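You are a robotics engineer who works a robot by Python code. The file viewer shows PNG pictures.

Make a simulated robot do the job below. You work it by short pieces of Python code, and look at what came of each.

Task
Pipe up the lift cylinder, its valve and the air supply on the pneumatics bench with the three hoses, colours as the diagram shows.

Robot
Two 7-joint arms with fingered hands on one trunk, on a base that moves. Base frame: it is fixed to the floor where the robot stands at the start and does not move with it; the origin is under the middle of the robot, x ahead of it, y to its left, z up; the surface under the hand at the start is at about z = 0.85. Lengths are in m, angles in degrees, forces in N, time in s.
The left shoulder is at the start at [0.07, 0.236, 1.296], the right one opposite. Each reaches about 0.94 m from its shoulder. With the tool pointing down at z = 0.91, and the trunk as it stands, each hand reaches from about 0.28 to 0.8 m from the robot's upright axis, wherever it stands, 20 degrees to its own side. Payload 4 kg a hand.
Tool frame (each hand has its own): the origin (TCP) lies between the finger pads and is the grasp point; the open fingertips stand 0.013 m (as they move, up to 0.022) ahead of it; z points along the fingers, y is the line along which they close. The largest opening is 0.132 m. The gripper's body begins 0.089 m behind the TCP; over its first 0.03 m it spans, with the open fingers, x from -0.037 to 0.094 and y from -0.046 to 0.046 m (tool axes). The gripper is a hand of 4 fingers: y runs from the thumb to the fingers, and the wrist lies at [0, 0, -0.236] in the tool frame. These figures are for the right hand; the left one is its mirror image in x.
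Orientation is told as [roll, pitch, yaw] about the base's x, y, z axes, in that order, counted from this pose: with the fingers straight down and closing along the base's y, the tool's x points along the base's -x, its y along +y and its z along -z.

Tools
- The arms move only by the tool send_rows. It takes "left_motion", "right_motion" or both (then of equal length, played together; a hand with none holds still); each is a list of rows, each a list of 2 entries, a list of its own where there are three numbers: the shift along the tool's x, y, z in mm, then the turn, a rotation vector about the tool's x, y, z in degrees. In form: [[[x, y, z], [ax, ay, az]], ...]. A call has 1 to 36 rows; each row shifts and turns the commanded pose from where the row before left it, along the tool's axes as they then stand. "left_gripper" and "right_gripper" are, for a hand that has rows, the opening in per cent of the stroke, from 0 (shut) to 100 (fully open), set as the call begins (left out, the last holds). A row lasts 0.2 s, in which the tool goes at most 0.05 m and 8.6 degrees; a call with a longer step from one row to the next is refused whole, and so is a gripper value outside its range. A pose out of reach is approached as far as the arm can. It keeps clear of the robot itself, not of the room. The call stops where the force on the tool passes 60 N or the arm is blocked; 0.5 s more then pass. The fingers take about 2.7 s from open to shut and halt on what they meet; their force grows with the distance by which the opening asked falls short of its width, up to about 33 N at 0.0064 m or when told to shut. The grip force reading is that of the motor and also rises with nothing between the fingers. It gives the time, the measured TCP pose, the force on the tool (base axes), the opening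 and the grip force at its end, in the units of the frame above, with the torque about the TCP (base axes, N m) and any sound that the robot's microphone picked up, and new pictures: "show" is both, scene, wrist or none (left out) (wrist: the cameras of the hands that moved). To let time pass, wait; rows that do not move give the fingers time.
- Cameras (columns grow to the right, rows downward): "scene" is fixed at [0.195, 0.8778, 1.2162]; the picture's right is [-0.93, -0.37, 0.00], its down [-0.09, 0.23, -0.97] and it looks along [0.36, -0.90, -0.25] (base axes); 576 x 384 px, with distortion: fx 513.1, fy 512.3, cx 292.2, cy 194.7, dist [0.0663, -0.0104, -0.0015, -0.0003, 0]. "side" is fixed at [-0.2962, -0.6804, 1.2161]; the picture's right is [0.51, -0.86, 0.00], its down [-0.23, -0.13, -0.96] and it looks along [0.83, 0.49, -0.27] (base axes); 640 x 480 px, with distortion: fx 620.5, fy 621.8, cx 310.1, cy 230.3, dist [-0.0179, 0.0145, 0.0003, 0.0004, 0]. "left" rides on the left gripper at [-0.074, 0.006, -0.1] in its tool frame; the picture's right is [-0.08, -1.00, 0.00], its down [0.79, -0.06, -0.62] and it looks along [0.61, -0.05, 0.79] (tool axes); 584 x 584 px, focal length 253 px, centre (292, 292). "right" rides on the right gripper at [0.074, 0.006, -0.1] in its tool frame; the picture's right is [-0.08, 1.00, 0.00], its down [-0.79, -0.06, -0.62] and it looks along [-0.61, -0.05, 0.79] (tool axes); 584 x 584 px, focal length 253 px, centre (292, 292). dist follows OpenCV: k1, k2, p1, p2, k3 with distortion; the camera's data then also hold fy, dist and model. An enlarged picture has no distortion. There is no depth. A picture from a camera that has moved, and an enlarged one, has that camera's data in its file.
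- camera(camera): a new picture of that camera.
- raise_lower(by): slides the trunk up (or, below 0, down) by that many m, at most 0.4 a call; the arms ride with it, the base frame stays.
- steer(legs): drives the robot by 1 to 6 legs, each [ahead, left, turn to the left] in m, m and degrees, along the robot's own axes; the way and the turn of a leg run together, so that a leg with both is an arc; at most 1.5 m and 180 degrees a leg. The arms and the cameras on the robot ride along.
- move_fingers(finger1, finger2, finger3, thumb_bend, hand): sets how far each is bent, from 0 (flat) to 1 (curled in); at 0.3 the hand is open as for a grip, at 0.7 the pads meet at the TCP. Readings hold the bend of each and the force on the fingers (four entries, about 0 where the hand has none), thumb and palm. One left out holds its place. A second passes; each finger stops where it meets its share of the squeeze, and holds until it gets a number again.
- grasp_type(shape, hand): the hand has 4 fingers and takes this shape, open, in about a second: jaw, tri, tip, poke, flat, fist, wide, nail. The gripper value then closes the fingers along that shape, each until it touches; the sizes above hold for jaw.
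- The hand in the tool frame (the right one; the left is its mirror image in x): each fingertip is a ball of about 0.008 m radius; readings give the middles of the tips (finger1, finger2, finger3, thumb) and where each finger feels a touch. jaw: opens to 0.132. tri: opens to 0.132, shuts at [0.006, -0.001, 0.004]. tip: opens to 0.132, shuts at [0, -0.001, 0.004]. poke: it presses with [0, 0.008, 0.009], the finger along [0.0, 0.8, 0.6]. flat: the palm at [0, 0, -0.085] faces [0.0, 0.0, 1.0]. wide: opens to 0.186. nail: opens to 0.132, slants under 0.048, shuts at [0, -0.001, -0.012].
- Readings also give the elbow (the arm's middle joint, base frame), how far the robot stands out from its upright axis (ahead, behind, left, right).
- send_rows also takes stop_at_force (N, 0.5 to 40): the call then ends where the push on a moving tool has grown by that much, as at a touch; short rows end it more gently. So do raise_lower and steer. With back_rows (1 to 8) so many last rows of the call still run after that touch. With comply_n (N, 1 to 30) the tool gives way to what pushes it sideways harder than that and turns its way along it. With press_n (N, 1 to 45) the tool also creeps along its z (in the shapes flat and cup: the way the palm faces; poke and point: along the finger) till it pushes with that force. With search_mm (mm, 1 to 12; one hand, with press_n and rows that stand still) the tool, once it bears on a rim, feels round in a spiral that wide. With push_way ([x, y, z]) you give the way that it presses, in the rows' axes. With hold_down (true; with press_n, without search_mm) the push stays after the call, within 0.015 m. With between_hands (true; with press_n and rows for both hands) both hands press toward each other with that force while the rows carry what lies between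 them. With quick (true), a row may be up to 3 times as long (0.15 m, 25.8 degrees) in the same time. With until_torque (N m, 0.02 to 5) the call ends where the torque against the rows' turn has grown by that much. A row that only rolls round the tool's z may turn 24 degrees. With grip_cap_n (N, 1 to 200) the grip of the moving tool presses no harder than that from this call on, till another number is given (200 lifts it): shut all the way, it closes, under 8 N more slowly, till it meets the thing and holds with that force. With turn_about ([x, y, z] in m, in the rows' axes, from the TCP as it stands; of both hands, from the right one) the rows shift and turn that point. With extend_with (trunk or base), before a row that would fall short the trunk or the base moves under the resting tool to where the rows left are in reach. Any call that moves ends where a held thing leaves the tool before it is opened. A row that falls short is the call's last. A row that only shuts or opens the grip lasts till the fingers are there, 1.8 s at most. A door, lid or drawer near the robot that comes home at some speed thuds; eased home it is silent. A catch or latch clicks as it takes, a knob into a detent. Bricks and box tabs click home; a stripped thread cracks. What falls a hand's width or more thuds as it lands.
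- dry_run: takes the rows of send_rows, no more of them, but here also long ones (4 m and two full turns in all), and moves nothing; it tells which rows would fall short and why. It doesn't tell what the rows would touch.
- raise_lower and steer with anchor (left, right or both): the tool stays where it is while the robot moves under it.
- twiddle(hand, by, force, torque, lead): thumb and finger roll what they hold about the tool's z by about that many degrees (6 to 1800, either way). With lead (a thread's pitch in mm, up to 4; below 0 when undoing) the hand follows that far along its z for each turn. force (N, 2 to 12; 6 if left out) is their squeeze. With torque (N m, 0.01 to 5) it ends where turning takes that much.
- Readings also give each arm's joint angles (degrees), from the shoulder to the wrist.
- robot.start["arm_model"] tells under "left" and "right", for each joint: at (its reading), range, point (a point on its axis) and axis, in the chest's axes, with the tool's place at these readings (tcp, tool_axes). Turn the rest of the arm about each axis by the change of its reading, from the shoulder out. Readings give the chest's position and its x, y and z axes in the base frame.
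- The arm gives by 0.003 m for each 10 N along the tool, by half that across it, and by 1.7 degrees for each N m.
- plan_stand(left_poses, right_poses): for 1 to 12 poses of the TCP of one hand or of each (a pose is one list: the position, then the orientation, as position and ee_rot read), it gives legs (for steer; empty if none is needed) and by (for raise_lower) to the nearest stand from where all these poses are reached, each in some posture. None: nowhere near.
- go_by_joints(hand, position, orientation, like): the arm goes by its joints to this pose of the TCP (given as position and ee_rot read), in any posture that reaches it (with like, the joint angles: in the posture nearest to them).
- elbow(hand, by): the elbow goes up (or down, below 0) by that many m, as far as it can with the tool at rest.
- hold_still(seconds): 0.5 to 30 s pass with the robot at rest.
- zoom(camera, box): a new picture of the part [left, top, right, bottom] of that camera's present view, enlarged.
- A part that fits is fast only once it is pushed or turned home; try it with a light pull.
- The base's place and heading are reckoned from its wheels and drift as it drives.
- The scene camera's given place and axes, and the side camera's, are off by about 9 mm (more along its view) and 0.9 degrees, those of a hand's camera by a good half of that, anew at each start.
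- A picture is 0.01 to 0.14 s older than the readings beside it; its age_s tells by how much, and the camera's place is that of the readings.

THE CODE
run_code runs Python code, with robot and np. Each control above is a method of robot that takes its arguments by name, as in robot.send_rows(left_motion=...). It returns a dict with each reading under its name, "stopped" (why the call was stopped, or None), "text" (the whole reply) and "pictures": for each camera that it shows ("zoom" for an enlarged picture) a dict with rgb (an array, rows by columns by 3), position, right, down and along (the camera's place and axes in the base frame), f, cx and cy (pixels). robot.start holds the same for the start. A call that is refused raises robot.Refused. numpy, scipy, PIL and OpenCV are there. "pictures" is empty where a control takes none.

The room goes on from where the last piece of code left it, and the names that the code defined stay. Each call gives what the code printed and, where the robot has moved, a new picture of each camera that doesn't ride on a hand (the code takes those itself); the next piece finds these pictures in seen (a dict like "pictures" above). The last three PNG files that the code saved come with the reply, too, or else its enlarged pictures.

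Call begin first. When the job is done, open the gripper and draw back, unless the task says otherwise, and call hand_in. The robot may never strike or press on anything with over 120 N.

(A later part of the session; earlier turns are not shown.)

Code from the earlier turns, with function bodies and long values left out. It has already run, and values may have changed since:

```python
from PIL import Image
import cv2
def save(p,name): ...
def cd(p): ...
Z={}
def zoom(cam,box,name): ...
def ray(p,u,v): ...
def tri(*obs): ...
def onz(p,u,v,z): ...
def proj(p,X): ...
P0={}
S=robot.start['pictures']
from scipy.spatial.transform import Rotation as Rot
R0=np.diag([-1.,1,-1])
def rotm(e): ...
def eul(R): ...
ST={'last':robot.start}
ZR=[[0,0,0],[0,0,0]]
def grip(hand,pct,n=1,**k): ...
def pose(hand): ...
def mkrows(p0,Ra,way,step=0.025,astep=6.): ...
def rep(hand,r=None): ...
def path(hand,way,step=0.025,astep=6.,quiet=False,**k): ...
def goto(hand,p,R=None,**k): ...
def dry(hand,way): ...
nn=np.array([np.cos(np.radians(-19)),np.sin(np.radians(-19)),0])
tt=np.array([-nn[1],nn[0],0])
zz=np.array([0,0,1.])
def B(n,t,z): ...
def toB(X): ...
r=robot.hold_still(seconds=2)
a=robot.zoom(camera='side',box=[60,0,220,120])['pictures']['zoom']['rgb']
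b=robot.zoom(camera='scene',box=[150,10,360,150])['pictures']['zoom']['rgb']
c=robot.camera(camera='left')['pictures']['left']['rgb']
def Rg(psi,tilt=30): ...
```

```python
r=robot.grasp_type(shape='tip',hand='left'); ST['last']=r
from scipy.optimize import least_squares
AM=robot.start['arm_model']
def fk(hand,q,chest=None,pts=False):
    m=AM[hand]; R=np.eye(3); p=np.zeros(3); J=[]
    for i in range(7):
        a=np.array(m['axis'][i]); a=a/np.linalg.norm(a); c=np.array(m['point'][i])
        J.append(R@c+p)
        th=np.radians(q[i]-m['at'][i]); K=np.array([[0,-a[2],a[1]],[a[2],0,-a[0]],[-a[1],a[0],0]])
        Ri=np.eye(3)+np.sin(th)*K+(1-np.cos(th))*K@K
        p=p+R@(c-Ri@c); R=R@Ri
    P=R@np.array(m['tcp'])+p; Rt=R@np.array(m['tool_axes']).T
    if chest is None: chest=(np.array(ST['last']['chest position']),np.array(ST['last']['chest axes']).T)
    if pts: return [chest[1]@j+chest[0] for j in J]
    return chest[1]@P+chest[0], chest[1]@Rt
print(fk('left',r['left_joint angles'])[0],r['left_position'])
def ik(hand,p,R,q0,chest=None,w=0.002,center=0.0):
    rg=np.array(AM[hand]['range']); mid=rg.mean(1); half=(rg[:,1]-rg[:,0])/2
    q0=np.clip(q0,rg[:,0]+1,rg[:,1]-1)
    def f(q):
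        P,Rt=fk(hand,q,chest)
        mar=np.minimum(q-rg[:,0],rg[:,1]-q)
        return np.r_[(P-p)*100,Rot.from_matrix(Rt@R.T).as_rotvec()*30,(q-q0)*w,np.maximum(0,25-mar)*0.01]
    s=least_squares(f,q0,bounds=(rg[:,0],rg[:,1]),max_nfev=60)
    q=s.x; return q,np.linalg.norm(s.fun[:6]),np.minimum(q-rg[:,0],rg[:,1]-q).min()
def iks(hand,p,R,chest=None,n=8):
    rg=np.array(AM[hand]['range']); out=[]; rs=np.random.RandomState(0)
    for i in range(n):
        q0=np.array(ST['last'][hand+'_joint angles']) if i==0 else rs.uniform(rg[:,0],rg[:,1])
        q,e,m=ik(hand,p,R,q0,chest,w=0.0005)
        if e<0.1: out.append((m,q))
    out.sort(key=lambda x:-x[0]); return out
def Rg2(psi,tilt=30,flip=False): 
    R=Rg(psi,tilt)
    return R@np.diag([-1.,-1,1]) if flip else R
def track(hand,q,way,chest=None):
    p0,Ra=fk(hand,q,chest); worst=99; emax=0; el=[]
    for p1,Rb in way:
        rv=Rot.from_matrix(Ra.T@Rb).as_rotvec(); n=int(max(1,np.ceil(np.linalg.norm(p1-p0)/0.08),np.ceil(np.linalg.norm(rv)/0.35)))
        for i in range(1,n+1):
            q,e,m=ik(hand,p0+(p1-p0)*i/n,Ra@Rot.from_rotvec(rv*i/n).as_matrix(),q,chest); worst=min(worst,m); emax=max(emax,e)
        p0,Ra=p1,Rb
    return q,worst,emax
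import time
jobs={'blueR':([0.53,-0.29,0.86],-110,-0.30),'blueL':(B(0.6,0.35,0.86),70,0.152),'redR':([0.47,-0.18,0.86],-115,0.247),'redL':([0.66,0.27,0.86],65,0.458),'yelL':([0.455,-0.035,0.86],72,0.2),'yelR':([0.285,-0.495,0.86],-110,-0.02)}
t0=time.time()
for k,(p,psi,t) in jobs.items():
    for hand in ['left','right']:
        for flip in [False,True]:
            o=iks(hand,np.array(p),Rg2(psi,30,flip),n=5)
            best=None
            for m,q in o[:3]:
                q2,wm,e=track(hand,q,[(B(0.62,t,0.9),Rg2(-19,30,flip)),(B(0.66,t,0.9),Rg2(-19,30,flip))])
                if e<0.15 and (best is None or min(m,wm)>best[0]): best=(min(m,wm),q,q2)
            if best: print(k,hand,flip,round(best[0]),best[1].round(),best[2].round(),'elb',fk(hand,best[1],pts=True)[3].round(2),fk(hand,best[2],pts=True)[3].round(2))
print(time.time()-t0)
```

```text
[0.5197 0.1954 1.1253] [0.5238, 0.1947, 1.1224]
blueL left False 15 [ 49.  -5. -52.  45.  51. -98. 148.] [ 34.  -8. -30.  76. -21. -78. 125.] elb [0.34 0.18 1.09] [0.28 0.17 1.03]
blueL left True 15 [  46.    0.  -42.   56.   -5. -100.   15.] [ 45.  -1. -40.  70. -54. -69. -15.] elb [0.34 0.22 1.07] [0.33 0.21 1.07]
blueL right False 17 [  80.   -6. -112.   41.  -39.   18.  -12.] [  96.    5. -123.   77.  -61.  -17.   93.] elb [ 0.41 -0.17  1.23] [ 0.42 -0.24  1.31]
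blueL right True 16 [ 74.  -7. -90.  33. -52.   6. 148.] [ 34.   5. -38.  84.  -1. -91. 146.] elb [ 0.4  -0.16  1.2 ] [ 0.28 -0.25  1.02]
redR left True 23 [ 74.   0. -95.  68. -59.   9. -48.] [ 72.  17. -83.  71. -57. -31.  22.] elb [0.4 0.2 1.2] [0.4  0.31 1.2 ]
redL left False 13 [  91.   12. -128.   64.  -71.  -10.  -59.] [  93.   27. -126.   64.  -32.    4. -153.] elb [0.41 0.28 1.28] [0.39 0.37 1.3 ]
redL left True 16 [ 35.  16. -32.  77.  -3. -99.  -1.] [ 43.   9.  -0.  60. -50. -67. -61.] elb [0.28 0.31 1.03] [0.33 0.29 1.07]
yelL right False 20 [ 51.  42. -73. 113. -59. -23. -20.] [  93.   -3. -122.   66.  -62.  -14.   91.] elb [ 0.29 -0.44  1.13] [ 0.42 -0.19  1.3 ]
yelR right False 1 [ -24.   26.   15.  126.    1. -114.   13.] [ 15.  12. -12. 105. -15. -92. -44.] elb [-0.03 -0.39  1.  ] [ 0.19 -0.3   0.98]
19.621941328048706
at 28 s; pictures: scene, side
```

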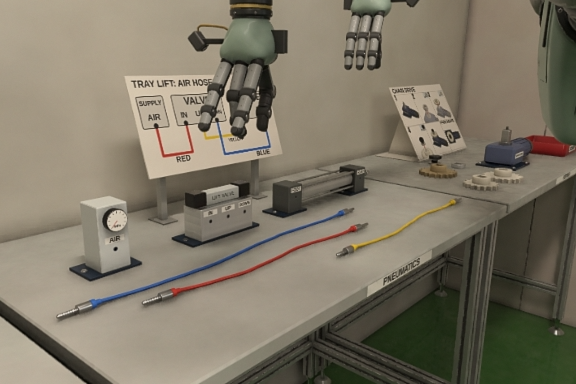

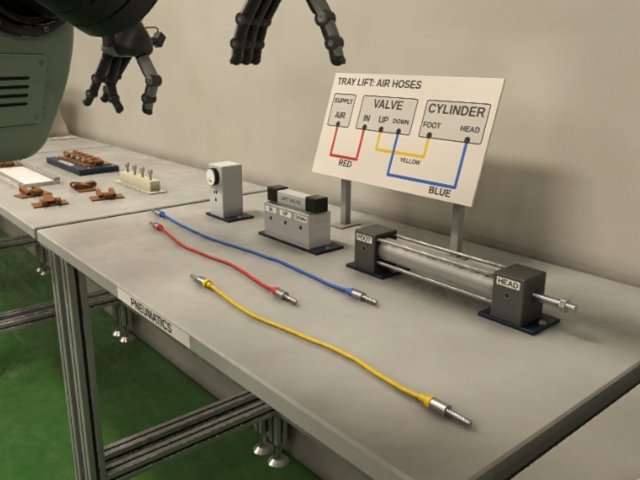

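```python
_M={h:dict(ax=np.array(AM[h]['axis'])/np.linalg.norm(AM[h]['axis'],axis=1)[:,None],pt=np.array(AM[h]['point']),at=np.array(AM[h]['at']),tcp=np.array(AM[h]['tcp']),T=np.array(AM[h]['tool_axes']).T,rg=np.array(AM[h]['range'])) for h in AM}
for h in _M:
    _M[h]['K']=[np.array([[0,-a[2],a[1]],[a[2],0,-a[0]],[-a[1],a[0],0]]) for a in _M[h]['ax']]; _M[h]['K2']=[k@k for k in _M[h]['K']]
I3=np.eye(3)
def fkj(h,q):
    m=_M[h]; R=I3; p=np.zeros(3); A=np.empty((7,3)); C=np.empty((7,3)); th=np.radians(q-m['at']); s=np.sin(th); c=1-np.cos(th)
    for i in range(7):
        A[i]=R@m['ax'][i]; C[i]=R@m['pt'][i]+p
        R=R@(I3+s[i]*m['K'][i]+c[i]*m['K2'][i]); p=C[i]-R@m['pt'][i]
    P=R@m['tcp']+p
    return P,R@m['T'],np.vstack([np.cross(A,P-C).T,A.T]),C
def curchest(): return (np.array(ST['last']['chest position']),np.array(ST['last']['chest axes']).T)
def ik(h,p,R,q0,chest=None,it=25,w=None):
    if chest is None: chest=curchest()
    p=chest[1].T@(np.array(p)-chest[0]); R=chest[1].T@R; rg=_M[h]['rg']; q=np.clip(np.array(q0,float),rg[:,0],rg[:,1])
    for k in range(it):
        P,Rt,J,C=fkj(h,q); e=np.r_[p-P,0.3*cv2.Rodrigues(R@Rt.T)[0].ravel()]; J[3:]*=0.3
        Jp=J.T@np.linalg.inv(J@J.T+1e-4*np.eye(6)); dq=np.degrees(Jp@e)
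        g=np.maximum(0,35-(q-rg[:,0]))**2-np.maximum(0,35-(rg[:,1]-q))**2
        if k<it-4: dq+=(np.eye(7)-Jp@J)@g*0.015
        dq*=min(1,25/max(1e-9,np.abs(dq).max())); q=np.clip(q+dq,rg[:,0],rg[:,1])
    return q,np.linalg.norm(e)*100,np.minimum(q-rg[:,0],rg[:,1]-q).min()
def track(hand,q,way,chest=None):
    p0,Ra=fk(hand,q,chest); worst=99; emax=0
    for p1,Rb in way:
        rv=Rot.from_matrix(Ra.T@Rb).as_rotvec(); n=int(max(1,np.ceil(np.linalg.norm(p1-p0)/0.1),np.ceil(np.linalg.norm(rv)/0.4)))
        for i in range(1,n+1):
            q,e,m=ik(hand,p0+(p1-p0)*i/n,Ra@Rot.from_rotvec(rv*i/n).as_matrix(),q,chest,it=10); worst=min(worst,m); emax=max(emax,e)
        p0,Ra=p1,Rb
    return q,worst,emax
def evaljob(p,psi,t,hand,flip,tilt,chest=None,n=8):
    o=iks(hand,np.array(p),Rg2(psi,tilt,flip),chest,n=n); best=None
    for m,q in o[:4]:
        q2,wm,e=track(hand,q,[(B(0.62,t,0.9),Rg2(-19,tilt,flip)),(B(0.66,t,0.9),Rg2(-19,tilt,flip))],chest)
        el=min(fk(hand,q,chest,pts=True)[3][2],fk(hand,q2,chest,pts=True)[3][2])
        if e<0.2 and el>1.05 and (best is None or min(m,wm)>best[0]): best=(min(m,wm),q,q2,el)
    return best
t0=time.time()
for k in ['blueR','yelR','redL']:
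  p,psi,t=jobs[k]
  for hand in (['right'] if k!='redL' else ['left']):
    for flip in [False,True]:
      for tilt in [0,15,25]:
        b=evaljob(p,psi,t,hand,flip,tilt)
        if b: print(k,hand,flip,tilt,round(b[0]),b[1].round(),b[2].round(),round(b[3],2))
print(time.time()-t0)
def chestat(n,t,head=-19,z=1.296): return (B(n,t,z),Rot.from_euler('z',head,degrees=True).as_matrix())
for k in jobs:
  p,psi,t=jobs[k]; hand='left' if k[-1]=='R' else 'right'; flip=hand=='left'
  for tb in [-0.45,-0.3,-0.15,0,0.15,0.3,0.45,0.6]:
    b=evaljob(p,psi,t,hand,flip,30,chestat(0,tb),n=5)
    if b: print(k,hand,tb,round(b[0]),b[1].round(),b[2].round(),round(b[3],2))
print(time.time()-t0)
```

```text
blueR right True 0 16 [  91.   45. -115.   93.  -66.   -0.  -22.] [ 101.   61. -124.   80.  -67.   10. -141.] 1.29
blueR right True 15 14 [  97.   28. -128.   87.  -70.    5.  -13.] [  99.   73. -119.   97.  -59.  -10. -139.] 1.3
yelR right True 0 0 [ 17. 101. -53. 121. -54.  -8. -48.] [  98.   27. -124.   74.  -63.   15. -112.] 1.33
redL left False 15 15 [  92.   19. -125.   62.  -65.    3.  -69.] [  91.   11. -131.   38.  -47.   27. -157.] 1.28
redL left False 25 15 [  91.   15. -127.   64.  -69.   -6.  -62.] [  93.   23. -126.   58.  -38.   10. -154.] 1.29
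1.8611817359924316
blueR left -0.45 19 [  85.   46. -116.   58.  -53.   41.  -71.] [ 78.  33. -94.  90. -61. -34.  49.] 1.23
blueR left -0.3 13 [  82.   41. -108.   73.  -49.   26.  -54.] [  82.    9. -100.   76.  -64.  -32.   63.] 1.24
blueR left -0.15 9 [ 66.  26. -76.  69. -66.   4. -55.] [ 65. -14. -68.  46. -60. -58.  32.] 1.17
blueL right 0.15 12 [  81.  -11. -114.   45.  -40.   23.  -22.] [  84.    8. -103.   76.  -63.  -30.   64.] 1.23
blueL right 0.3 16 [ 74.  15. -92.  65. -55.   8. -41.] [ 75.  33. -88.  89. -63. -36.  47.] 1.2
blueL right 0.45 27 [ 75.  33. -94.  73. -55.  14. -49.] [ 69.  51. -81.  92. -56. -30.  28.] 1.21
blueL right 0.6 3 [ 59.  39. -57.  58. -81.   3. -79.] [ 50.  60. -53.  81. -56. -23.   3.] 1.16
redR left -0.45 20 [  87.   60. -119.   67.  -58.   40.  -85.] [  78.   51. -110.   22.  -38.   32.   -8.] 1.24
redR left -0.3 33 [  86.   58. -114.   89.  -49.   26.  -62.] [  81.   65. -102.   70.  -41.   -0.    7.] 1.26
redR left -0.15 38 [  82.   46. -109.   96.  -46.   14.  -45.] [ 80.  60. -98.  88. -45. -17.  22.] 1.25
redR left 0 28 [  79.   27. -104.   92.  -46.    6.  -33.] [ 78.  46. -94.  93. -54. -30.  39.] 1.23
redR left 0.15 18 [  77.    5. -101.   75.  -48.    4.  -27.] [ 81.  24. -99.  87. -61. -33.  56.] 1.21
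redL right 0.3 6 [ 75.   5. -99.  73. -47.  -2. -19.] [ 71. -17. -79.  41. -63. -47.  42.] 1.2
redL right 0.45 9 [ 62.  27. -78.  87. -61.  -9. -35.] [ 76.   9. -91.  74. -68. -38.  57.] 1.15
yelR left -0.45 30 [  79.   46. -108.  113.  -42.   -2.  -31.] [  82.   62. -101.   85.  -43.  -14.   19.] 1.24
yelR left -0.3 31 [  77.   24. -104.  104.  -44.   -8.  -18.] [ 79.  49. -96.  93. -52. -27.  36.] 1.21
yelR left -0.15 20 [  74.   -0. -100.   83.  -48.   -9.  -14.] [ 81.  29. -98.  89. -60. -32.  53.] 1.2
4.833114862442017
at 28 s; pictures: none, as the robot has not moved
```

```python
def RL(psi,tilt=30): return Rg2(psi,tilt,True)
p,_=pose('left')
way=[(p,rotm([0,0,80])),(B(0.48,0.3,1.08),rotm([0,0,161])),(B(0.54,0.25,1.0),RL(-19))]
print(dry('left',way))
r=path('left',way,step=0.03,astep=8)
grip('left',100)
c=robot.camera(camera='left')['pictures']['left']; save(c,'l.png'); print(cd(c))
```

```text
every row is in reach
left fingertips at the last pose, as now bent (base frame): [[0.535, -0.026, 0.998], [0.571, -0.008, 0.996], [0.572, -0.039, 1.022], [0.618, 0.132, 0.997]]
left t 34.6 pos [0.5917, 0.0631, 0.9982] rot [0.0, 30.0, 161.2] F [-0.2, -0.6, 1.3] w 0.1317 g 0.1 q [107.7, 27.1, -116.6, 111.2, -53.6, -18.8, 62.1] stop None
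{'position': array([0.4828, 0.0953, 1.0479]), 'right': array([ 0.2613,  0.9646, -0.0343]), 'down': array([ 0.3667, -0.0664,  0.9279]), 'along': array([ 0.8929, -0.2551, -0.3711]), 'f': 252.6, 'cx': 292.0, 'cy': 292.0, 'age_s': 0.041}
at 35 s; pictures: scene, side, l.png
```

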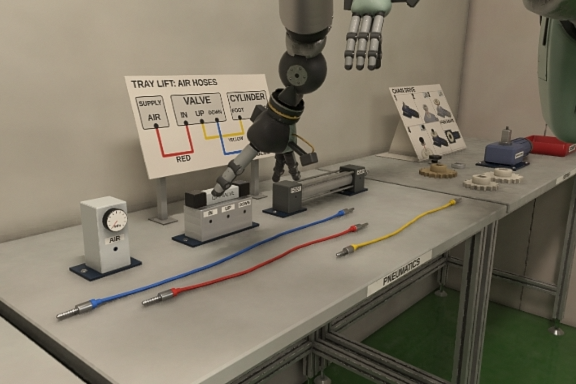

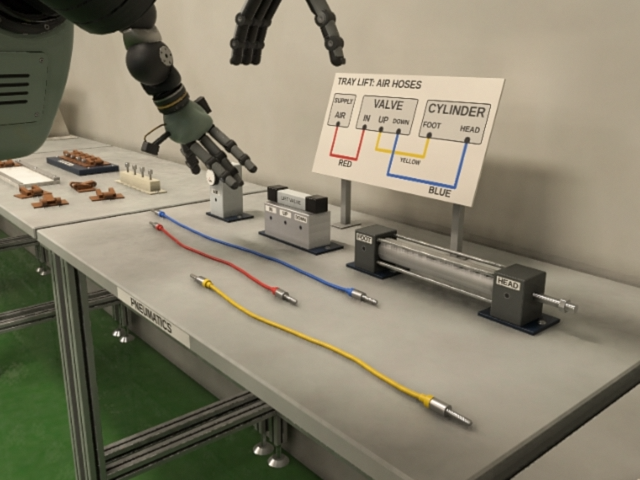

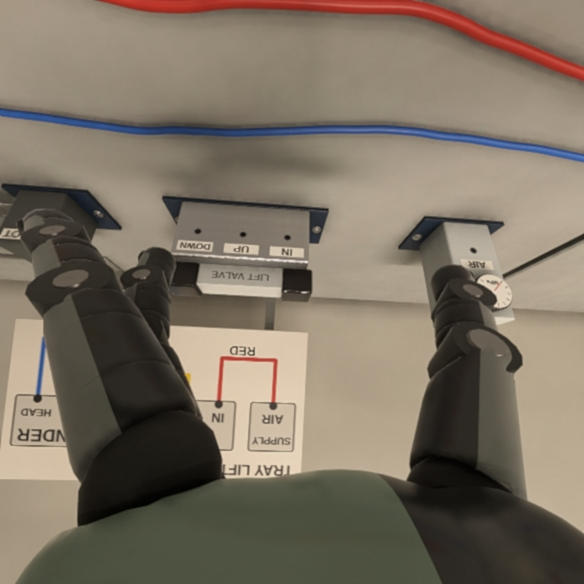

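```python
PORT={k:v[0].copy() for k,v in P0.items()}
def findhole(p,uv,rad,win):
    g=cv2.GaussianBlur(np.asarray(p['rgb']).astype(np.float32).mean(2),(0,0),1.0)
    H,W=g.shape
    lg=np.log(g+5); s=rad/1.5
    L=cv2.GaussianBlur(lg,(0,0),s*1.6)-cv2.GaussianBlur(lg,(0,0),s*0.8)
    yy,xx=np.mgrid[:H,:W]; M=(xx-uv[0])**2+(yy-uv[1])**2<win**2
    L[~M]=-9; v,u=np.unravel_index(L.argmax(),L.shape)
    d=np.hypot(xx-u,yy-v); lo=np.percentile(g[d<rad*0.5],50); hi=np.percentile(g[(d>rad*1.3)&(d<rad*1.9)],50)
    m=((g<(lo+hi)/2)&(d<rad*1.8)).astype(np.uint8)
    n,lab=cv2.connectedComponents(m); mm=(lab==lab[v,u]).astype(np.uint8)
    cs,_=cv2.findContours(mm,cv2.RETR_EXTERNAL,cv2.CHAIN_APPROX_NONE); c=cv2.convexHull(max(cs,key=len)); mo=cv2.moments(c)
    if mo['m00']<1: return np.array([u,v],float),0,0
    return np.array([mo['m10']/mo['m00'],mo['m01']/mo['m00']]),np.sqrt(mo['m00']/np.pi)/rad,L[v,u]
SZ={'left':(584,584),'right':(584,584),'scene':(576,384),'side':(640,480)}
def zoomat(cam,uv,k=6):
    W,H=SZ[cam]; w,h=W/k,H/k
    x0=float(np.clip(uv[0]-w/2,0,W-w)); y0=float(np.clip(uv[1]-h/2,0,H-h))
    return robot.zoom(camera=cam,box=[round(x0),round(y0),round(x0+w),round(y0+h)])['pictures']['zoom']
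OBS=[]; TILES=[]
def tile(p,uv,txt,half=60):
    im=cv2.copyMakeBorder(np.asarray(p['rgb']).copy(),half,half,half,half,cv2.BORDER_CONSTANT)
    u,v=int(round(uv[0])),int(round(uv[1])); t=im[v:v+2*half,u:u+2*half].copy()
    cv2.circle(t,(half,half),1,(255,0,0),-1); cv2.putText(t,txt,(2,12),0,0.4,(0,255,0),1); return t
def sheet(tiles,name,nc=10):
    tiles=list(tiles)
    while len(tiles)%nc: tiles.append(np.zeros_like(tiles[0]))
    Image.fromarray(np.vstack([np.hstack(tiles[i:i+nc]) for i in range(0,len(tiles),nc)])).save(name)
def lookports(cam,names=None,fix=None,winmm=9):
    c=robot.camera(camera=cam)['pictures'][cam]; out=[]
    fix=fix or (lambda p,cam:p)
    for k in names or PORT:
        X=PORT[k]
        if (X-c['position'])@c['along']<0.03: continue
        uv=proj(fix(c,cam),X)
        if not (15<uv[0]<SZ[cam][0]-15 and 15<uv[1]<SZ[cam][1]-15): continue
        z=zoomat(cam,uv); uz=proj(fix(z,cam),X); sc=z['f']/((X-z['position'])@z['along'])
        h,rr,s=findhole(z,uz,0.0037*sc,winmm*1e-3*sc)
        o=dict(cam=cam,name=k,p=cd(z),uv=h,rr=rr,s=s,id=len(OBS)); OBS.append(o); out.append(o); TILES.append(tile(z,h,'%d %s %s'%(o['id'],cam[:2],k)))
    return out
lookports('left')
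views=[(B(0.56,0.2,0.93),RL(-19,25)),(B(0.54,0.33,0.95),RL(0,20)),(B(0.56,0.45,0.94),RL(-19,25)),(B(0.54,0.36,0.96),RL(-50,25)),(B(0.55,0.2,1.02),RL(-19,5)),(B(0.52,0.1,0.95),RL(-55,25)),(B(0.52,0.08,0.95),Rot.from_rotvec(np.radians(-15)*nn).as_matrix()@RL(-19,25))]
print(dry('left',views))
for v in views:
    r=goto('left',*v)
    if r['stopped']: break
    lookports('left')
sheet(TILES,'t.png')
```

```text
every row is in reach
left fingertips at the last pose, as now bent (base frame): [[0.462, -0.18, 0.978], [0.497, -0.165, 0.966], [0.503, -0.189, 0.998], [0.543, -0.027, 0.928]]
left t 36.8 pos [0.5949, 0.0049, 0.9299] rot [0.0, 25.1, 161.1] F [-0.1, 0.0, -0.2] w 0.1317 g 0.1 q [100.0, 14.8, -117.6, 98.5, -52.6, -16.7, 62.8] stop None
left t 38.7 pos [0.6196, 0.1373, 0.9516] rot [-0.1, 19.8, 179.9] F [-0.5, 0.1, -0.4] w 0.1317 g 0.1 q [103.3, 26.9, -117.6, 97.9, -60.3, -9.9, 69.7] stop None
left t 40.7 pos [0.6758, 0.2447, 0.9403] rot [-0.1, 25.1, 160.8] F [0.1, 0.3, 0.1] w 0.1317 g 0.1 q [101.8, 42.4, -121.7, 91.0, -44.1, -4.3, 29.6] stop None
left t 42.5 pos [0.627, 0.1597, 0.9628] rot [-0.1, 25.3, 130.0] F [-0.1, 0.3, -0.3] w 0.1317 g 0.0 q [104.5, 41.4, -121.1, 97.8, -42.0, 4.7, 8.0] stop None
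left t 44.8 pos [0.5868, 0.0103, 1.0141] rot [0.1, 4.7, 161.1] F [0.1, -0.6, 1.3] w 0.1317 g 0.0 q [107.7, 8.0, -111.8, 81.7, -70.4, 16.2, 55.2] stop None
left t 46.6 pos [0.5236, -0.0754, 0.9526] rot [-0.4, 25.0, 125.2] F [0.2, 0.3, 0.4] w 0.1317 g 0.0 q [101.5, 13.8, -114.4, 104.7, -46.0, -9.3, 34.1] stop None
left t 48.5 pos [0.5178, -0.09, 0.9502] rot [16.7, 23.7, 167.9] F [0.5, -0.6, -0.1] w 0.1317 g 0.1 q [94.3, 14.6, -107.6, 106.2, -50.7, -19.4, 71.2] stop None
at 48 s; pictures: scene, side, t.png
```

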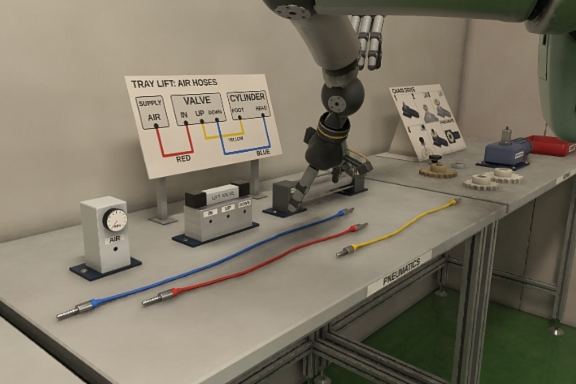

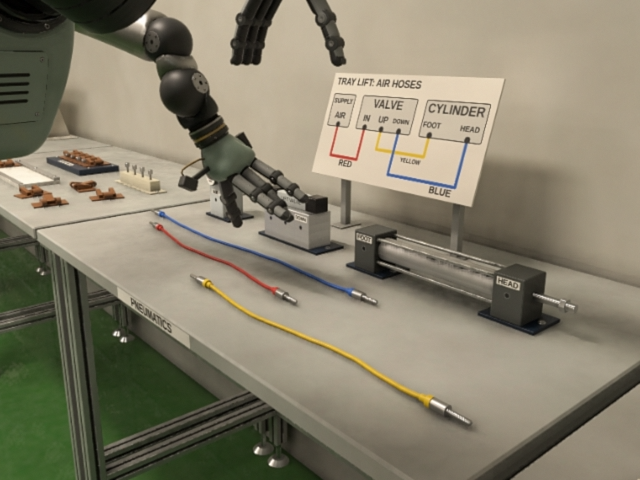

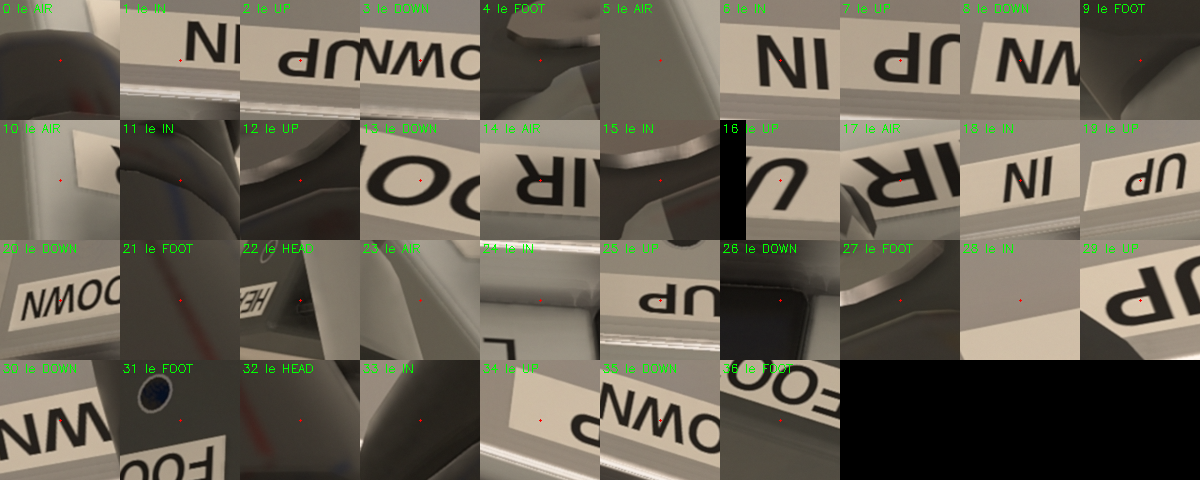

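```python
c0=c
r=goto('left',B(0.54,0.15,0.94),RL(-19,25))
c1=robot.camera(camera='left')['pictures']['left']; save(c1,'l.png')
for k in PORT: print(k,proj(c0,PORT[k]),proj(c1,PORT[k]))
```

```text
left t 49.7 pos [0.561, -0.0341, 0.9398] rot [0.1, 25.3, 160.7] F [-0.1, -0.4, -0.3] w 0.1317 g 0.0 q [99.1, 10.6, -113.1, 101.2, -58.6, -19.2, 69.3] stop None
AIR [458.7264 267.8804] [563.3037 330.002 ]
IN [281.0708 254.8698] [374.8239 317.8186]
UP [239.1623 251.6883] [330.5428 314.8279]
DOWN [196.7858 248.696 ] [285.7697 312.013 ]
FOOT [ 36.8512 237.4201] [117.7801 301.5901]
HEAD [-243.8985  217.314 ] [-174.7456  282.9143]
at 50 s; pictures: scene, side, l.png
```

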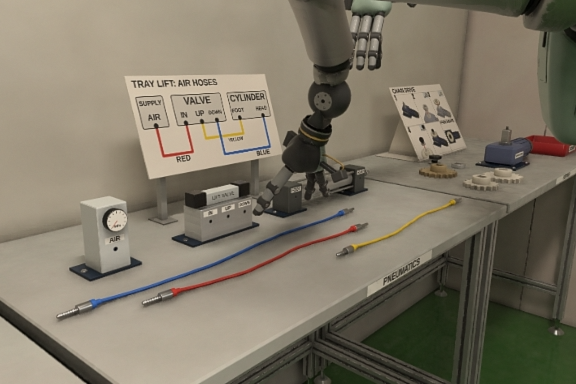

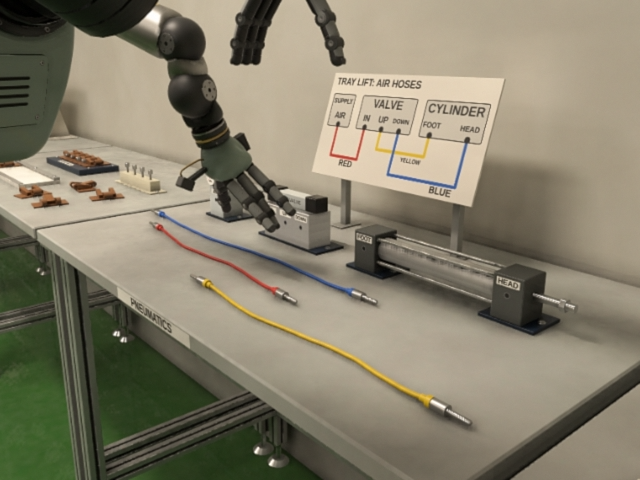

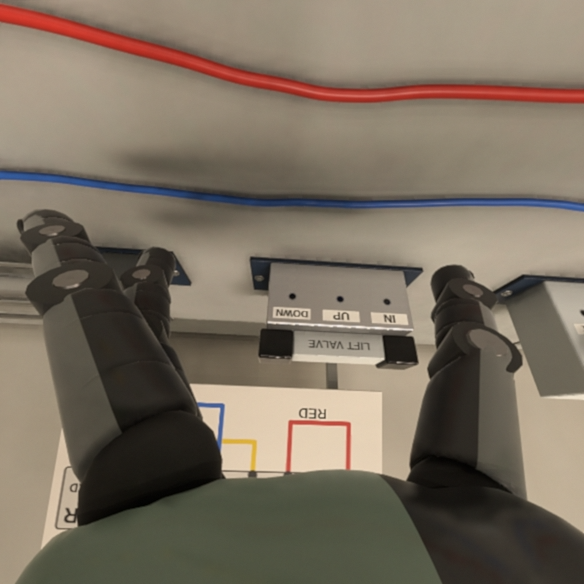

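```python
d=[]
for k,a,b in [('IN',(288.5,238),(387,301.5)),('UP',(243,234),(340,299)),('DOWN',(198,231),(292.5,296))]:
    X,e=tri((c0,*a),(c1,*b)); print(k,toB(X),e,toB(X-PORT[k])); d.append(X-PORT[k])
d=np.mean(d,0)
for k in PORT: PORT[k]=PORT[k]+d
OBS.clear(); TILES.clear()
lookports('left',winmm=8)
views=[(B(0.54,0.25,1.0),RL(-19))]+views
views[5]=(B(0.55,0.2,1.0),RL(-19,10))
for v in views:
    r=goto('left',*v,quiet=True)
    if r['stopped']: break
    lookports('left',winmm=8)
sheet(TILES,'t.png')
```

```text
IN [0.6601 0.2538 0.8906] [0.0001, 0.0001] [-0.0186  0.0071 -0.011 ]
UP [0.657  0.2048 0.8919] [0.0003, 0.0003] [-0.0214  0.0057 -0.0092]
DOWN [0.6576 0.1571 0.8915] [0.0002, 0.0002] [-0.021   0.0055 -0.0092]
at 64 s; pictures: scene, side, t.png
```

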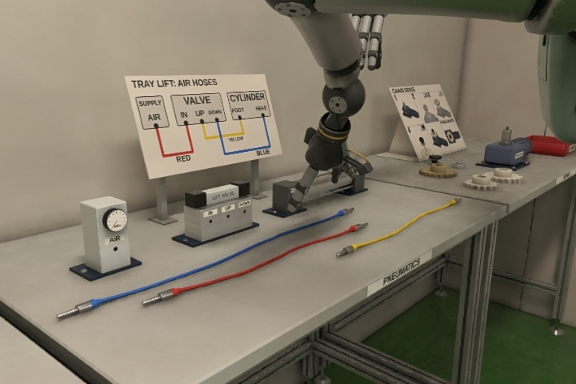

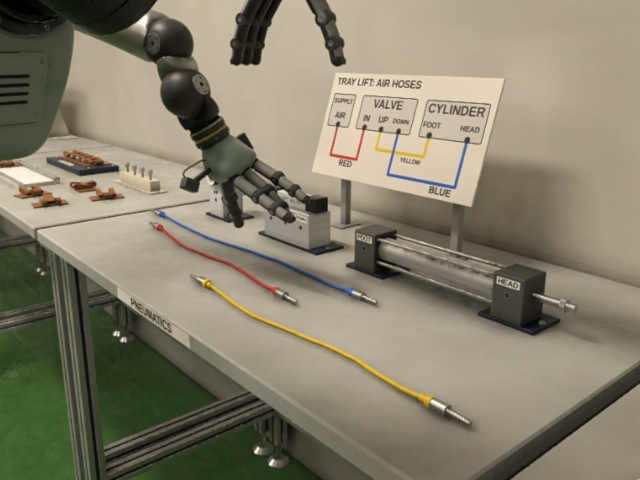

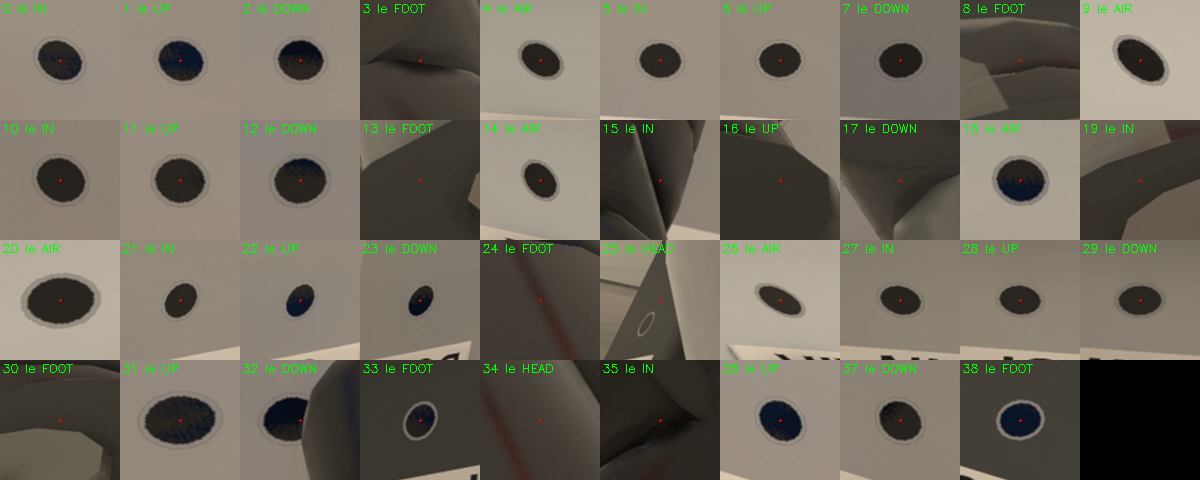

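```python
good=[0,1,2,4,5,6,7,9,10,11,12,14,18,20,21,22,23,26,27,28,29,31,33,36,37,38]
GO=[OBS[i] for i in good]
o=dict(OBS[25]); o['uv']=o['uv']+[-14,24]; GO.append(o)
for k,(za,a,zb,b) in dict(AIR=('a',(83,218),'c',(165,229)),IN=('a',(303.5,291),'c',(422.5,154.5)),UP=('a',(361,310),'c',(470.5,141)),DOWN=('a',(422,330),'c',(515,128)),FOOT=('b',(70.5,106.5),'f',(179,149)),HEAD=('b',(422,222.5),'f',(385,89))).items():
    GO.append(dict(cam='side',name=k,p=cd(Z[za]),uv=np.array(a,float))); GO.append(dict(cam='scene',name=k,p=cd(Z[zb]),uv=np.array(b,float)))
CAL={c:np.zeros(6) for c in ['left','right','scene','side']}
def fixp(p,cam,x=None):
    x=CAL[cam] if x is None else x
    Rc=np.array([p['right'],p['down'],p['along']]).T; q=dict(p)
    q['position']=np.array(p['position'])+Rc@x[:3]; R2=Rc@cv2.Rodrigues(np.array(x[3:],float))[0]
    q['right'],q['down'],q['along']=R2.T; return q
names=list(PORT); cams=['left','scene','side']
def res(x):
    C={c:x[6*i:6*i+6] for i,c in enumerate(cams)}; P={k:x[18+3*i:21+3*i] for i,k in enumerate(names)}; e=[]
    for o in GO:
        p=fixp(o['p'],o['cam'],C[o['cam']]); X=P[o['name']]
        e+=list((proj(p,X)-o['uv'])/p['f']*((X-p['position'])@p['along'])/0.0004)
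    for c in cams:
        s=0.55 if c=='left' else 1
        e+=list(C[c][:3]/(0.008*s))+list(C[c][3:]/np.radians(0.7*s))
    return np.array(e)
x0=np.r_[np.zeros(18),np.concatenate([PORT[k] for k in names])]
s=least_squares(res,x0,x_scale=0.01); x=s.x
cov=np.sqrt(np.diag(np.linalg.inv(s.jac.T@s.jac)))
for i,c in enumerate(cams): CAL[c]=x[6*i:6*i+6]; print(c,CAL[c][:3]*1000,np.degrees(CAL[c][3:]),cov[6*i:6*i+3]*1000)
for i,k in enumerate(names): PORT[k]=x[18+3*i:21+3*i]; print(k,PORT[k],toB(PORT[k]),cov[18+3*i:21+3*i]*1000)
print((s.fun[:2*len(GO)]*0.4).round(1))
print('hole radius mm',[round(OBS[i]['rr']*3.7,2) for i in good])
```

```text
left [-6.6469  1.8646  0.3532] [-0.5122  0.0773  0.36  ] [0.7269 0.9248 0.5141]
scene [  6.4515   1.9417 -15.1125] [-0.1832  0.3313 -0.3585] [4.6906 6.2254 3.5464]
side [-8.0013  1.1662  1.0607] [-0.4741 -0.2952  0.0141] [4.7214 6.0477 6.2682]
AIR [0.7768 0.2181 0.8954] [0.6635 0.4591 0.8954] [0.5585 0.5237 0.7938]
IN [0.7059 0.0182 0.8952] [0.6615 0.247  0.8952] [0.4218 0.5136 0.8043]
UP [ 0.6898 -0.0269  0.895 ] [0.661  0.1991 0.895 ] [0.4505 0.4811 0.8197]
DOWN [ 0.674  -0.0722  0.8948] [0.6608 0.1512 0.8948] [0.502 0.488 0.846]
FOOT [ 0.6167 -0.2343  0.8948] [ 0.6594 -0.0207  0.8948] [0.7473 0.7386 0.9327]
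HEAD [ 0.5241 -0.4984  0.8943] [ 0.6578 -0.3006  0.8943] [1.2723 1.7479 1.2251]
[-0.2 -0.6  0.1 -0.6  0.3 -0.5  0.8 -0.5  0.6 -0.1  0.6 -0.1  0.7 -0.1  0.3 -0.4 -0.5 -0.3 -0.6 -0.4 -0.7 -0.4 -0.2 -0.3 -0.3  0.5 -0.   1.  -0.3
  0.6 -0.3  0.4 -0.2  0.3 -0.5  0.   0.3  0.3  0.4  0.3  0.6  0.4  0.1 -0.2  0.3 -0.3 -0.6  0.3 -0.4  0.3 -0.4  0.4 -0.1 -0.   0.1  0.  -0.2  0.2
 -0.1 -0.2 -0.1  0.  -0.1 -0.   0.  -0.2  0.1  0.1  0.3 -0.2 -0.1  0.2  0.1  0.   0.1 -0.1 -0.1  0.1]
hole radius mm [np.float64(3.42), np.float64(3.44), np.float64(3.47), np.float64(3.31), np.float64(3.34), np.float64(3.33), np.float64(3.38), np.float64(3.37), np.float64(3.44), np.float64(3.49), np.float64(3.52), np.float64(3.14), np.float64(3.46), np.float64(3.75), np.float64(3.05), np.float64(2.91), np.float64(2.78), np.float64(3.02), np.float64(3.05), np.float64(3.09), np.float64(3.14), np.float64(3.86), np.float64(2.81), np.float64(3.47), np.float64(3.48), np.float64(3.2)]
at 64 s; pictures: none, as the robot has not moved
```

```python
PSI=-19.4
nn=np.array([np.cos(np.radians(PSI)),np.sin(np.radians(PSI)),0]); tt=np.array([-nn[1],nn[0],0])
for k in PORT: print(k,toB(PORT[k]))
F=lambda n,cam: fixp(Z[n],cam)
print('blue tip R',tri((F('b','side'),104,239),(F('f','scene'),365,187)))
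pd=F('d','side'); pts=[onz(pd,*a,0.857) for a in [(495,377),(338,299),(238,243),(205,226),(162,201)]]
print([np.linalg.norm(q-pts[0]).round(4) for q in pts], pts[0])
dist=np.linalg.norm(pts[2]-pd['position']); print('mm/px',dist/pd['f']*1000, 'sleeve dia', np.hypot(256-219,205-280)*dist/pd['f'], 'pin dia',np.hypot(420-402,315-350)*dist/pd['f'])
Ss=fixp(S['side'],'side'); Sc=fixp(S['scene'],'scene')
for n,a,b in [('yLtip',(191,276),(336,255)),('rRtip',(297,303),(368,224)),('rLtip',(150,223),(142,303)),('bLtip',(152,210),(57,317)),('bRcol',(352,292),(340,213))]:
    X,e=tri((Ss,*a),(Sc,*b)); print(n,X,toB(X),e)
print('edge',[toB(onz(Ss,*a,0.85)) for a in [(38,231),(190,335),(380,462),(636,290),(600,390)]])
p,psi,t=[0.515,-0.285,0.86],-110,-0.30
for n0 in [-0.08,0]:
  for head in [0,-19,-40]:
    for tb in [-0.45,-0.35,-0.25]:
      for z in [1.296,1.2]:
        b=evaljob(p,psi,t,'left',True,30,chestat(n0,tb,head,z),n=3)
        if b and b[0]>12: print(n0,head,tb,z,round(b[0]),b[1].round(),b[2].round(),round(b[3],2))
```

```text
AIR [0.6602 0.4637 0.8954]
IN [0.6598 0.2516 0.8952]
UP [0.6596 0.2037 0.895 ]
DOWN [0.6597 0.1558 0.8948]
FOOT [ 0.6595 -0.0161  0.8948]
HEAD [ 0.6599 -0.296   0.8943]
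blue tip R (array([ 0.4927, -0.3182,  0.857 ]), [0.0007, 0.0007])
[np.float64(0.0), np.float64(0.0299), np.float64(0.0512), np.float64(0.0582), np.float64(0.0681)] [ 0.253  -0.5339  0.857 ]
mm/px 0.17646842839245025 sleeve dia 0.014758079038201198 pin dia 0.006945327460508812
yLtip [0.4422 0.0019 0.8558] [0.4165 0.1487 0.8558] [0.0001, 0.0001]
rRtip [ 0.4322 -0.214   0.8553] [ 0.4787 -0.0583  0.8553] [0.001, 0.001]
rLtip [0.6558 0.3073 0.8566] [0.5165 0.5077 0.8566] [0.0005, 0.0005]
bLtip [0.741  0.3856 0.8569] [0.5709 0.6099 0.8569] [0.0005, 0.0005]
bRcol [ 0.5133 -0.2654  0.8567] [ 0.5723 -0.0798  0.8567] [0.0001, 0.0001]
edge [array([0.3116, 0.6248, 0.85  ]), array([ 0.3077, -0.041 ,  0.85  ]), array([ 0.308 , -0.3954,  0.85  ]), array([ 0.9386, -0.356 ,  0.85  ]), array([ 0.591 , -0.4659,  0.85  ])]
-0.08 -19 -0.45 1.296 15 [  82.   27. -132.   27.  -43.   64.  -66.] [ 72.  24. -81.  67. -59. -33.  30.] 1.2
-0.08 -19 -0.45 1.2 17 [  94.   32. -129.   38.  -59.   60.  -73.] [  93.   24. -100.   74.  -62.  -17.   48.] 1.2
-0.08 -19 -0.35 1.296 21 [  85.   29. -122.   46.  -45.   46.  -58.] [ 77.  10. -89.  58. -59. -31.  39.] 1.22
-0.08 -19 -0.35 1.2 16 [  96.   34. -121.   57.  -53.   46.  -57.] [  95.    9. -106.   66.  -62.  -14.   56.] 1.22
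-0.08 -19 -0.25 1.296 15 [  86.   24. -120.   54.  -40.   38.  -46.] [ 77.  -8. -90.  39. -58. -29.  38.] 1.22
-0.08 -19 -0.25 1.2 15 [  97.   29. -120.   64.  -46.   39.  -43.] [  94.   -8. -106.   48.  -64.  -11.   57.] 1.22
-0.08 -40 -0.45 1.296 26 [  84.   69. -118.   56.  -51.   45.  -73.] [ 79.  57. -96.  92. -56. -30.  49.] 1.25
-0.08 -40 -0.45 1.2 18 [ 103.   73. -124.   63.  -66.   42.  -77.] [ 105.   57. -116.   98.  -61.  -20.   59.] 1.21
-0.08 -40 -0.35 1.296 21 [  86.   68. -117.   72.  -45.   34.  -58.] [  84.   42. -103.   86.  -59.  -30.   61.] 1.26
-0.08 -40 -0.35 1.2 17 [ 102.   73. -119.   78.  -59.   34.  -59.] [ 105.   41. -118.   93.  -62.  -18.   71.] 1.21
-0.08 -40 -0.25 1.296 17 [  87.   62. -117.   79.  -40.   27.  -46.] [  86.   26. -105.   75.  -61.  -27.   67.] 1.27
-0.08 -40 -0.25 1.2 16 [ 100.   66. -117.   86.  -52.   28.  -44.] [ 105.   24. -120.   82.  -63.  -13.   79.] 1.22
0 0 -0.45 1.296 14 [  83.    8. -133.   28.  -45.   62.  -67.] [ 72.   5. -84.  66. -59. -35.  29.] 1.2
0 0 -0.45 1.2 18 [  95.   14. -128.   42.  -55.   59.  -69.] [  94.    4. -101.   74.  -61.  -16.   49.] 1.21
0 0 -0.35 1.296 13 [  85.   10. -123.   47.  -45.   46.  -58.] [ 75. -10. -89.  56. -60. -34.  36.] 1.21
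0 0 -0.35 1.2 13 [  88.   14. -101.   49.  -71.   35.  -71.] [  93.  -10. -100.   64.  -64.  -17.   54.] 1.19
0 -19 -0.45 1.296 21 [  87.   48. -119.   63.  -49.   40.  -67.] [ 80.  32. -97.  90. -59. -33.  51.] 1.24
0 -19 -0.45 1.2 18 [ 100.   52. -121.   71.  -58.   41.  -66.] [ 102.   30. -112.   97.  -61.  -19.   65.] 1.23
0 -19 -0.35 1.296 17 [  88.   45. -119.   75.  -43.   31.  -53.] [  84.   16. -104.   82.  -61.  -30.   63.] 1.26
0 -19 -0.35 1.2 17 [  99.   49. -118.   83.  -51.   33.  -50.] [ 104.   13. -116.   90.  -61.  -15.   76.] 1.23
0 -19 -0.25 1.296 15 [  88.   38. -118.   81.  -39.   24.  -41.] [  84.   -1. -104.   68.  -63.  -28.   66.] 1.25
0 -19 -0.25 1.2 16 [  99.   41. -118.   88.  -45.   27.  -37.] [ 103.   -3. -115.   76.  -62.  -10.   80.] 1.23
0 -40 -0.45 1.296 25 [  86.   84. -117.   79.  -50.   34.  -70.] [  89.   62. -111.  110.  -56.  -35.   62.] 1.28
0 -40 -0.45 1.2 13 [ 104.   90. -115.   84.  -71.   30.  -73.] [ 111.   61. -122.  116.  -65.  -25.   71.] 1.19
0 -40 -0.35 1.296 17 [  87.   81. -117.   92.  -44.   24.  -56.] [  92.   44. -115.  104.  -61.  -33.   78.] 1.28
0 -40 -0.35 1.2 15 [ 105.   86. -117.   98.  -61.   25.  -55.] [ 112.   42. -124.  111.  -65.  -21.   86.] 1.2
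0 -40 -0.25 1.296 14 [  87.   73. -117.   98.  -39.   16.  -43.] [  94.   26. -118.   93.  -63.  -28.   88.] 1.28
0 -40 -0.25 1.2 16 [ 102.   78. -117.  105.  -53.   19.  -40.] [ 111.   24. -125.  100.  -64.  -15.   95.] 1.21
at 64 s; pictures: none, as the robot has not moved
```

```python
r=goto('left',B(0.48,0.15,1.06),RL(PSI,27))
def drive(n,t,head):
    x,y,h=ST['last']['robot x, y, heading']; d=B(n,t,0)[:2]-[x,y]; c,s_=np.cos(np.radians(h)),np.sin(np.radians(h))
    legs=[]
    if np.linalg.norm(d)>0.003: legs.append([c*d[0]+s_*d[1],-s_*d[0]+c*d[1],0])
    if abs(head-h)>0.5: legs.append([0,0,head-h])
    r=robot.steer(legs=legs); ST['last']=r; print(r['robot x, y, heading'],toB(np.r_[r['robot x, y, heading'][:2],0]),r['stopped'],r['stands out']); return r
r=drive(-0.08,0,-25)
if not r['stopped']: r=drive(-0.08,-0.33,-25)
rep('left'); rep('right')
c=robot.camera(camera='left')['pictures']['left']; save(c,'l.png')
```

```text
left t 65.9 pos [0.5007, -0.0164, 1.0593] rot [-0.1, 27.2, 160.7] F [-0.6, 0.0, 0.1] w 0.1317 g 0.1 q [112.9, 15.9, -104.0, 120.0, -69.8, -11.8, 84.4] stop None
[-0.0703, 0.0263, -24.6] [-0.075   0.0015  0.    ] None [0.543, 0.288, 0.37, 0.487]
[-0.1805, -0.2713, -25.0] [-0.0801 -0.3159  0.    ] None [0.542, 0.288, 0.367, 0.49]
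left t 71.0 pos [0.2652, -0.5036, 1.059] rot [-0.5, 27.0, 135.1] F [0.7, 0.1, 0.0] w 0.1317 g 0.0 q [113.0, 15.5, -104.0, 119.9, -70.1, -11.7, 84.6] stop None
right t 71.0 pos [0.1365, -0.6445, 1.2112] rot [0.1, 0.1, -25.4] F [-1.0, -0.3, 0.2] w 0.132 g 0.1 q [-27.1, 146.5, 50.9, 117.3, -68.9, 44.5, 74.2] stop None
at 71 s; pictures: scene, side, l.png
```

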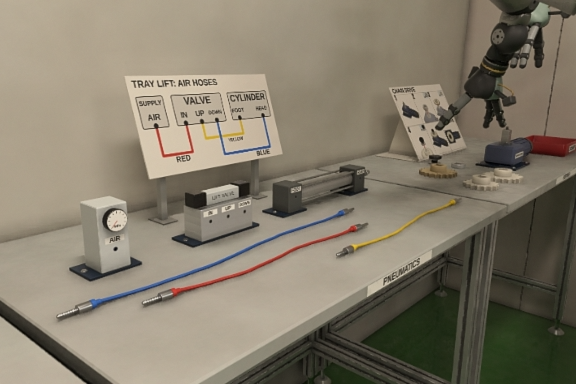

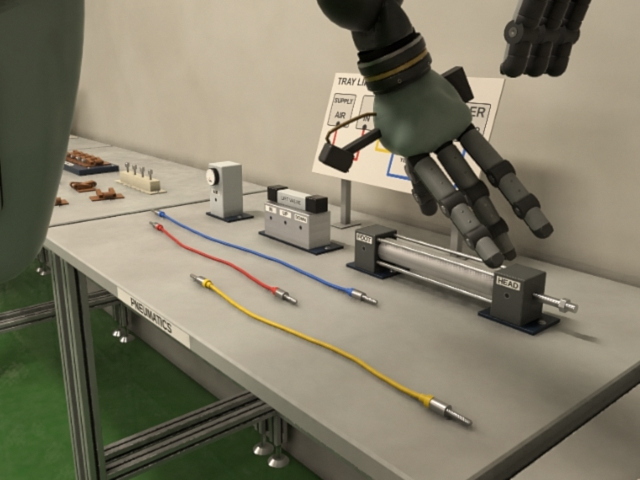

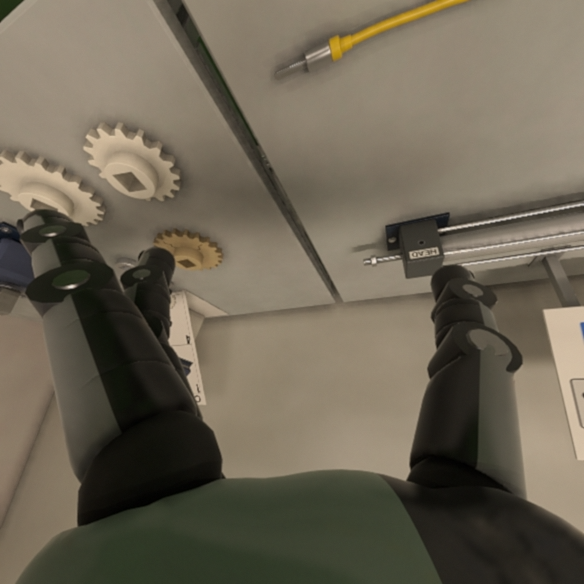

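```python
ODO=np.zeros(4)
def odoR(o=None): 
    o=ODO if o is None else o
    return cv2.Rodrigues(np.array([0,0,o[3]],float))[0]
def rawpose(hand):
    r=ST['last']; return np.array(r[hand+'_position'],float), rotm(r[hand+'_ee_rot'])
def pose(hand):
    p,R=rawpose(hand); return odoR()@p+ODO[:3], odoR()@R
def fixw(p,cam,o=None):
    q=fixp(p,cam)
    if cam in('left','right'):
        o=ODO if o is None else o; Ro=odoR(o); q['position']=Ro@q['position']+o[:3]
        for k in('right','down','along'): q[k]=Ro@q[k]
    return q
def rep(hand,r=None):
    r=r or ST['last']; p,R=pose(hand)
    print(hand,'t',r['clock'],'B',toB(p),'rot',eul(R).round(1),'F(B)',toB(np.array(r[hand+'_contact_force'])).round(1),'w',r[hand+'_width'],'g',r[hand+'_gripper_force'],'q',np.round(r[hand+'_joint angles']),'stop',r['stopped'])
def register(obs):
    global ODO
    def f(o):
        e=[]
        for ob in obs:
            p=fixw(ob['p'],ob['cam'],o); X=PORT[ob['name']]
            e+=list((proj(p,X)-ob['uv'])/p['f']*((X-p['position'])@p['along'])/0.0005)
        return np.r_[e,o[2]/0.001,(o[3]-ODO[3])/0.02,(o[:2]-ODO[:2])/0.03]
    s=least_squares(f,ODO,x_scale=0.01); ODO=s.x; print('ODO',ODO[:3]*1000,np.degrees(ODO[3]),'res mm',(s.fun[:-4]*0.5).round(1))
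way=[(B(0.56,-0.296,0.93),RL(PSI,27))]
print(dry('left',way))
r=path('left',way)
c=robot.camera(camera='left')['pictures']['left']; save(c,'l.png'); print(proj(fixw(c,'left'),PORT['HEAD']))
TILES.clear()
ob=lookports('left',['HEAD'],fixw,winmm=8)
r=goto('left',B(0.56,-0.15,0.95),RL(PSI,27))
ob+=lookports('left',['HEAD','FOOT'],fixw,winmm=8)
r=goto('left',B(0.56,-0.05,0.95),RL(PSI,27))
ob+=lookports('left',['FOOT','DOWN','UP','IN'],fixw,winmm=8)
sheet(TILES,'t.png')
```

```text
every row is in reach
left fingertips at the last pose, as now bent (base frame): [[0.371, -0.552, 0.93], [0.406, -0.535, 0.926], [0.409, -0.567, 0.952], [0.456, -0.393, 0.926]]
left t 73.3 B [ 0.559  -0.2954  0.9312] rot [  0.4  26.8 160.7] F(B) [0.3 0.1 0.7] w 0.1317 g 0.0 q [  98.   19. -116.   94.  -62.  -21.   80.] stop None
[293.4213 292.3889]
left t 75.7 B [ 0.5596 -0.1509  0.9472] rot [ -0.1  27.2 160.3] F(B) [ 0.4 -0.8  0.3] w 0.1317 g 0.1 q [ 104.   41. -120.  106.  -57.  -22.   67.] stop None
left t 77.3 B [ 0.5586 -0.0491  0.9502] rot [ -0.1  27.2 161. ] F(B) [ 0.8 -0.2 -0.5] w 0.1317 g 0.1 q [ 107.   56. -124.  108.  -53.  -20.   53.] stop None
at 77 s; pictures: scene, side, l.png, t.png
```

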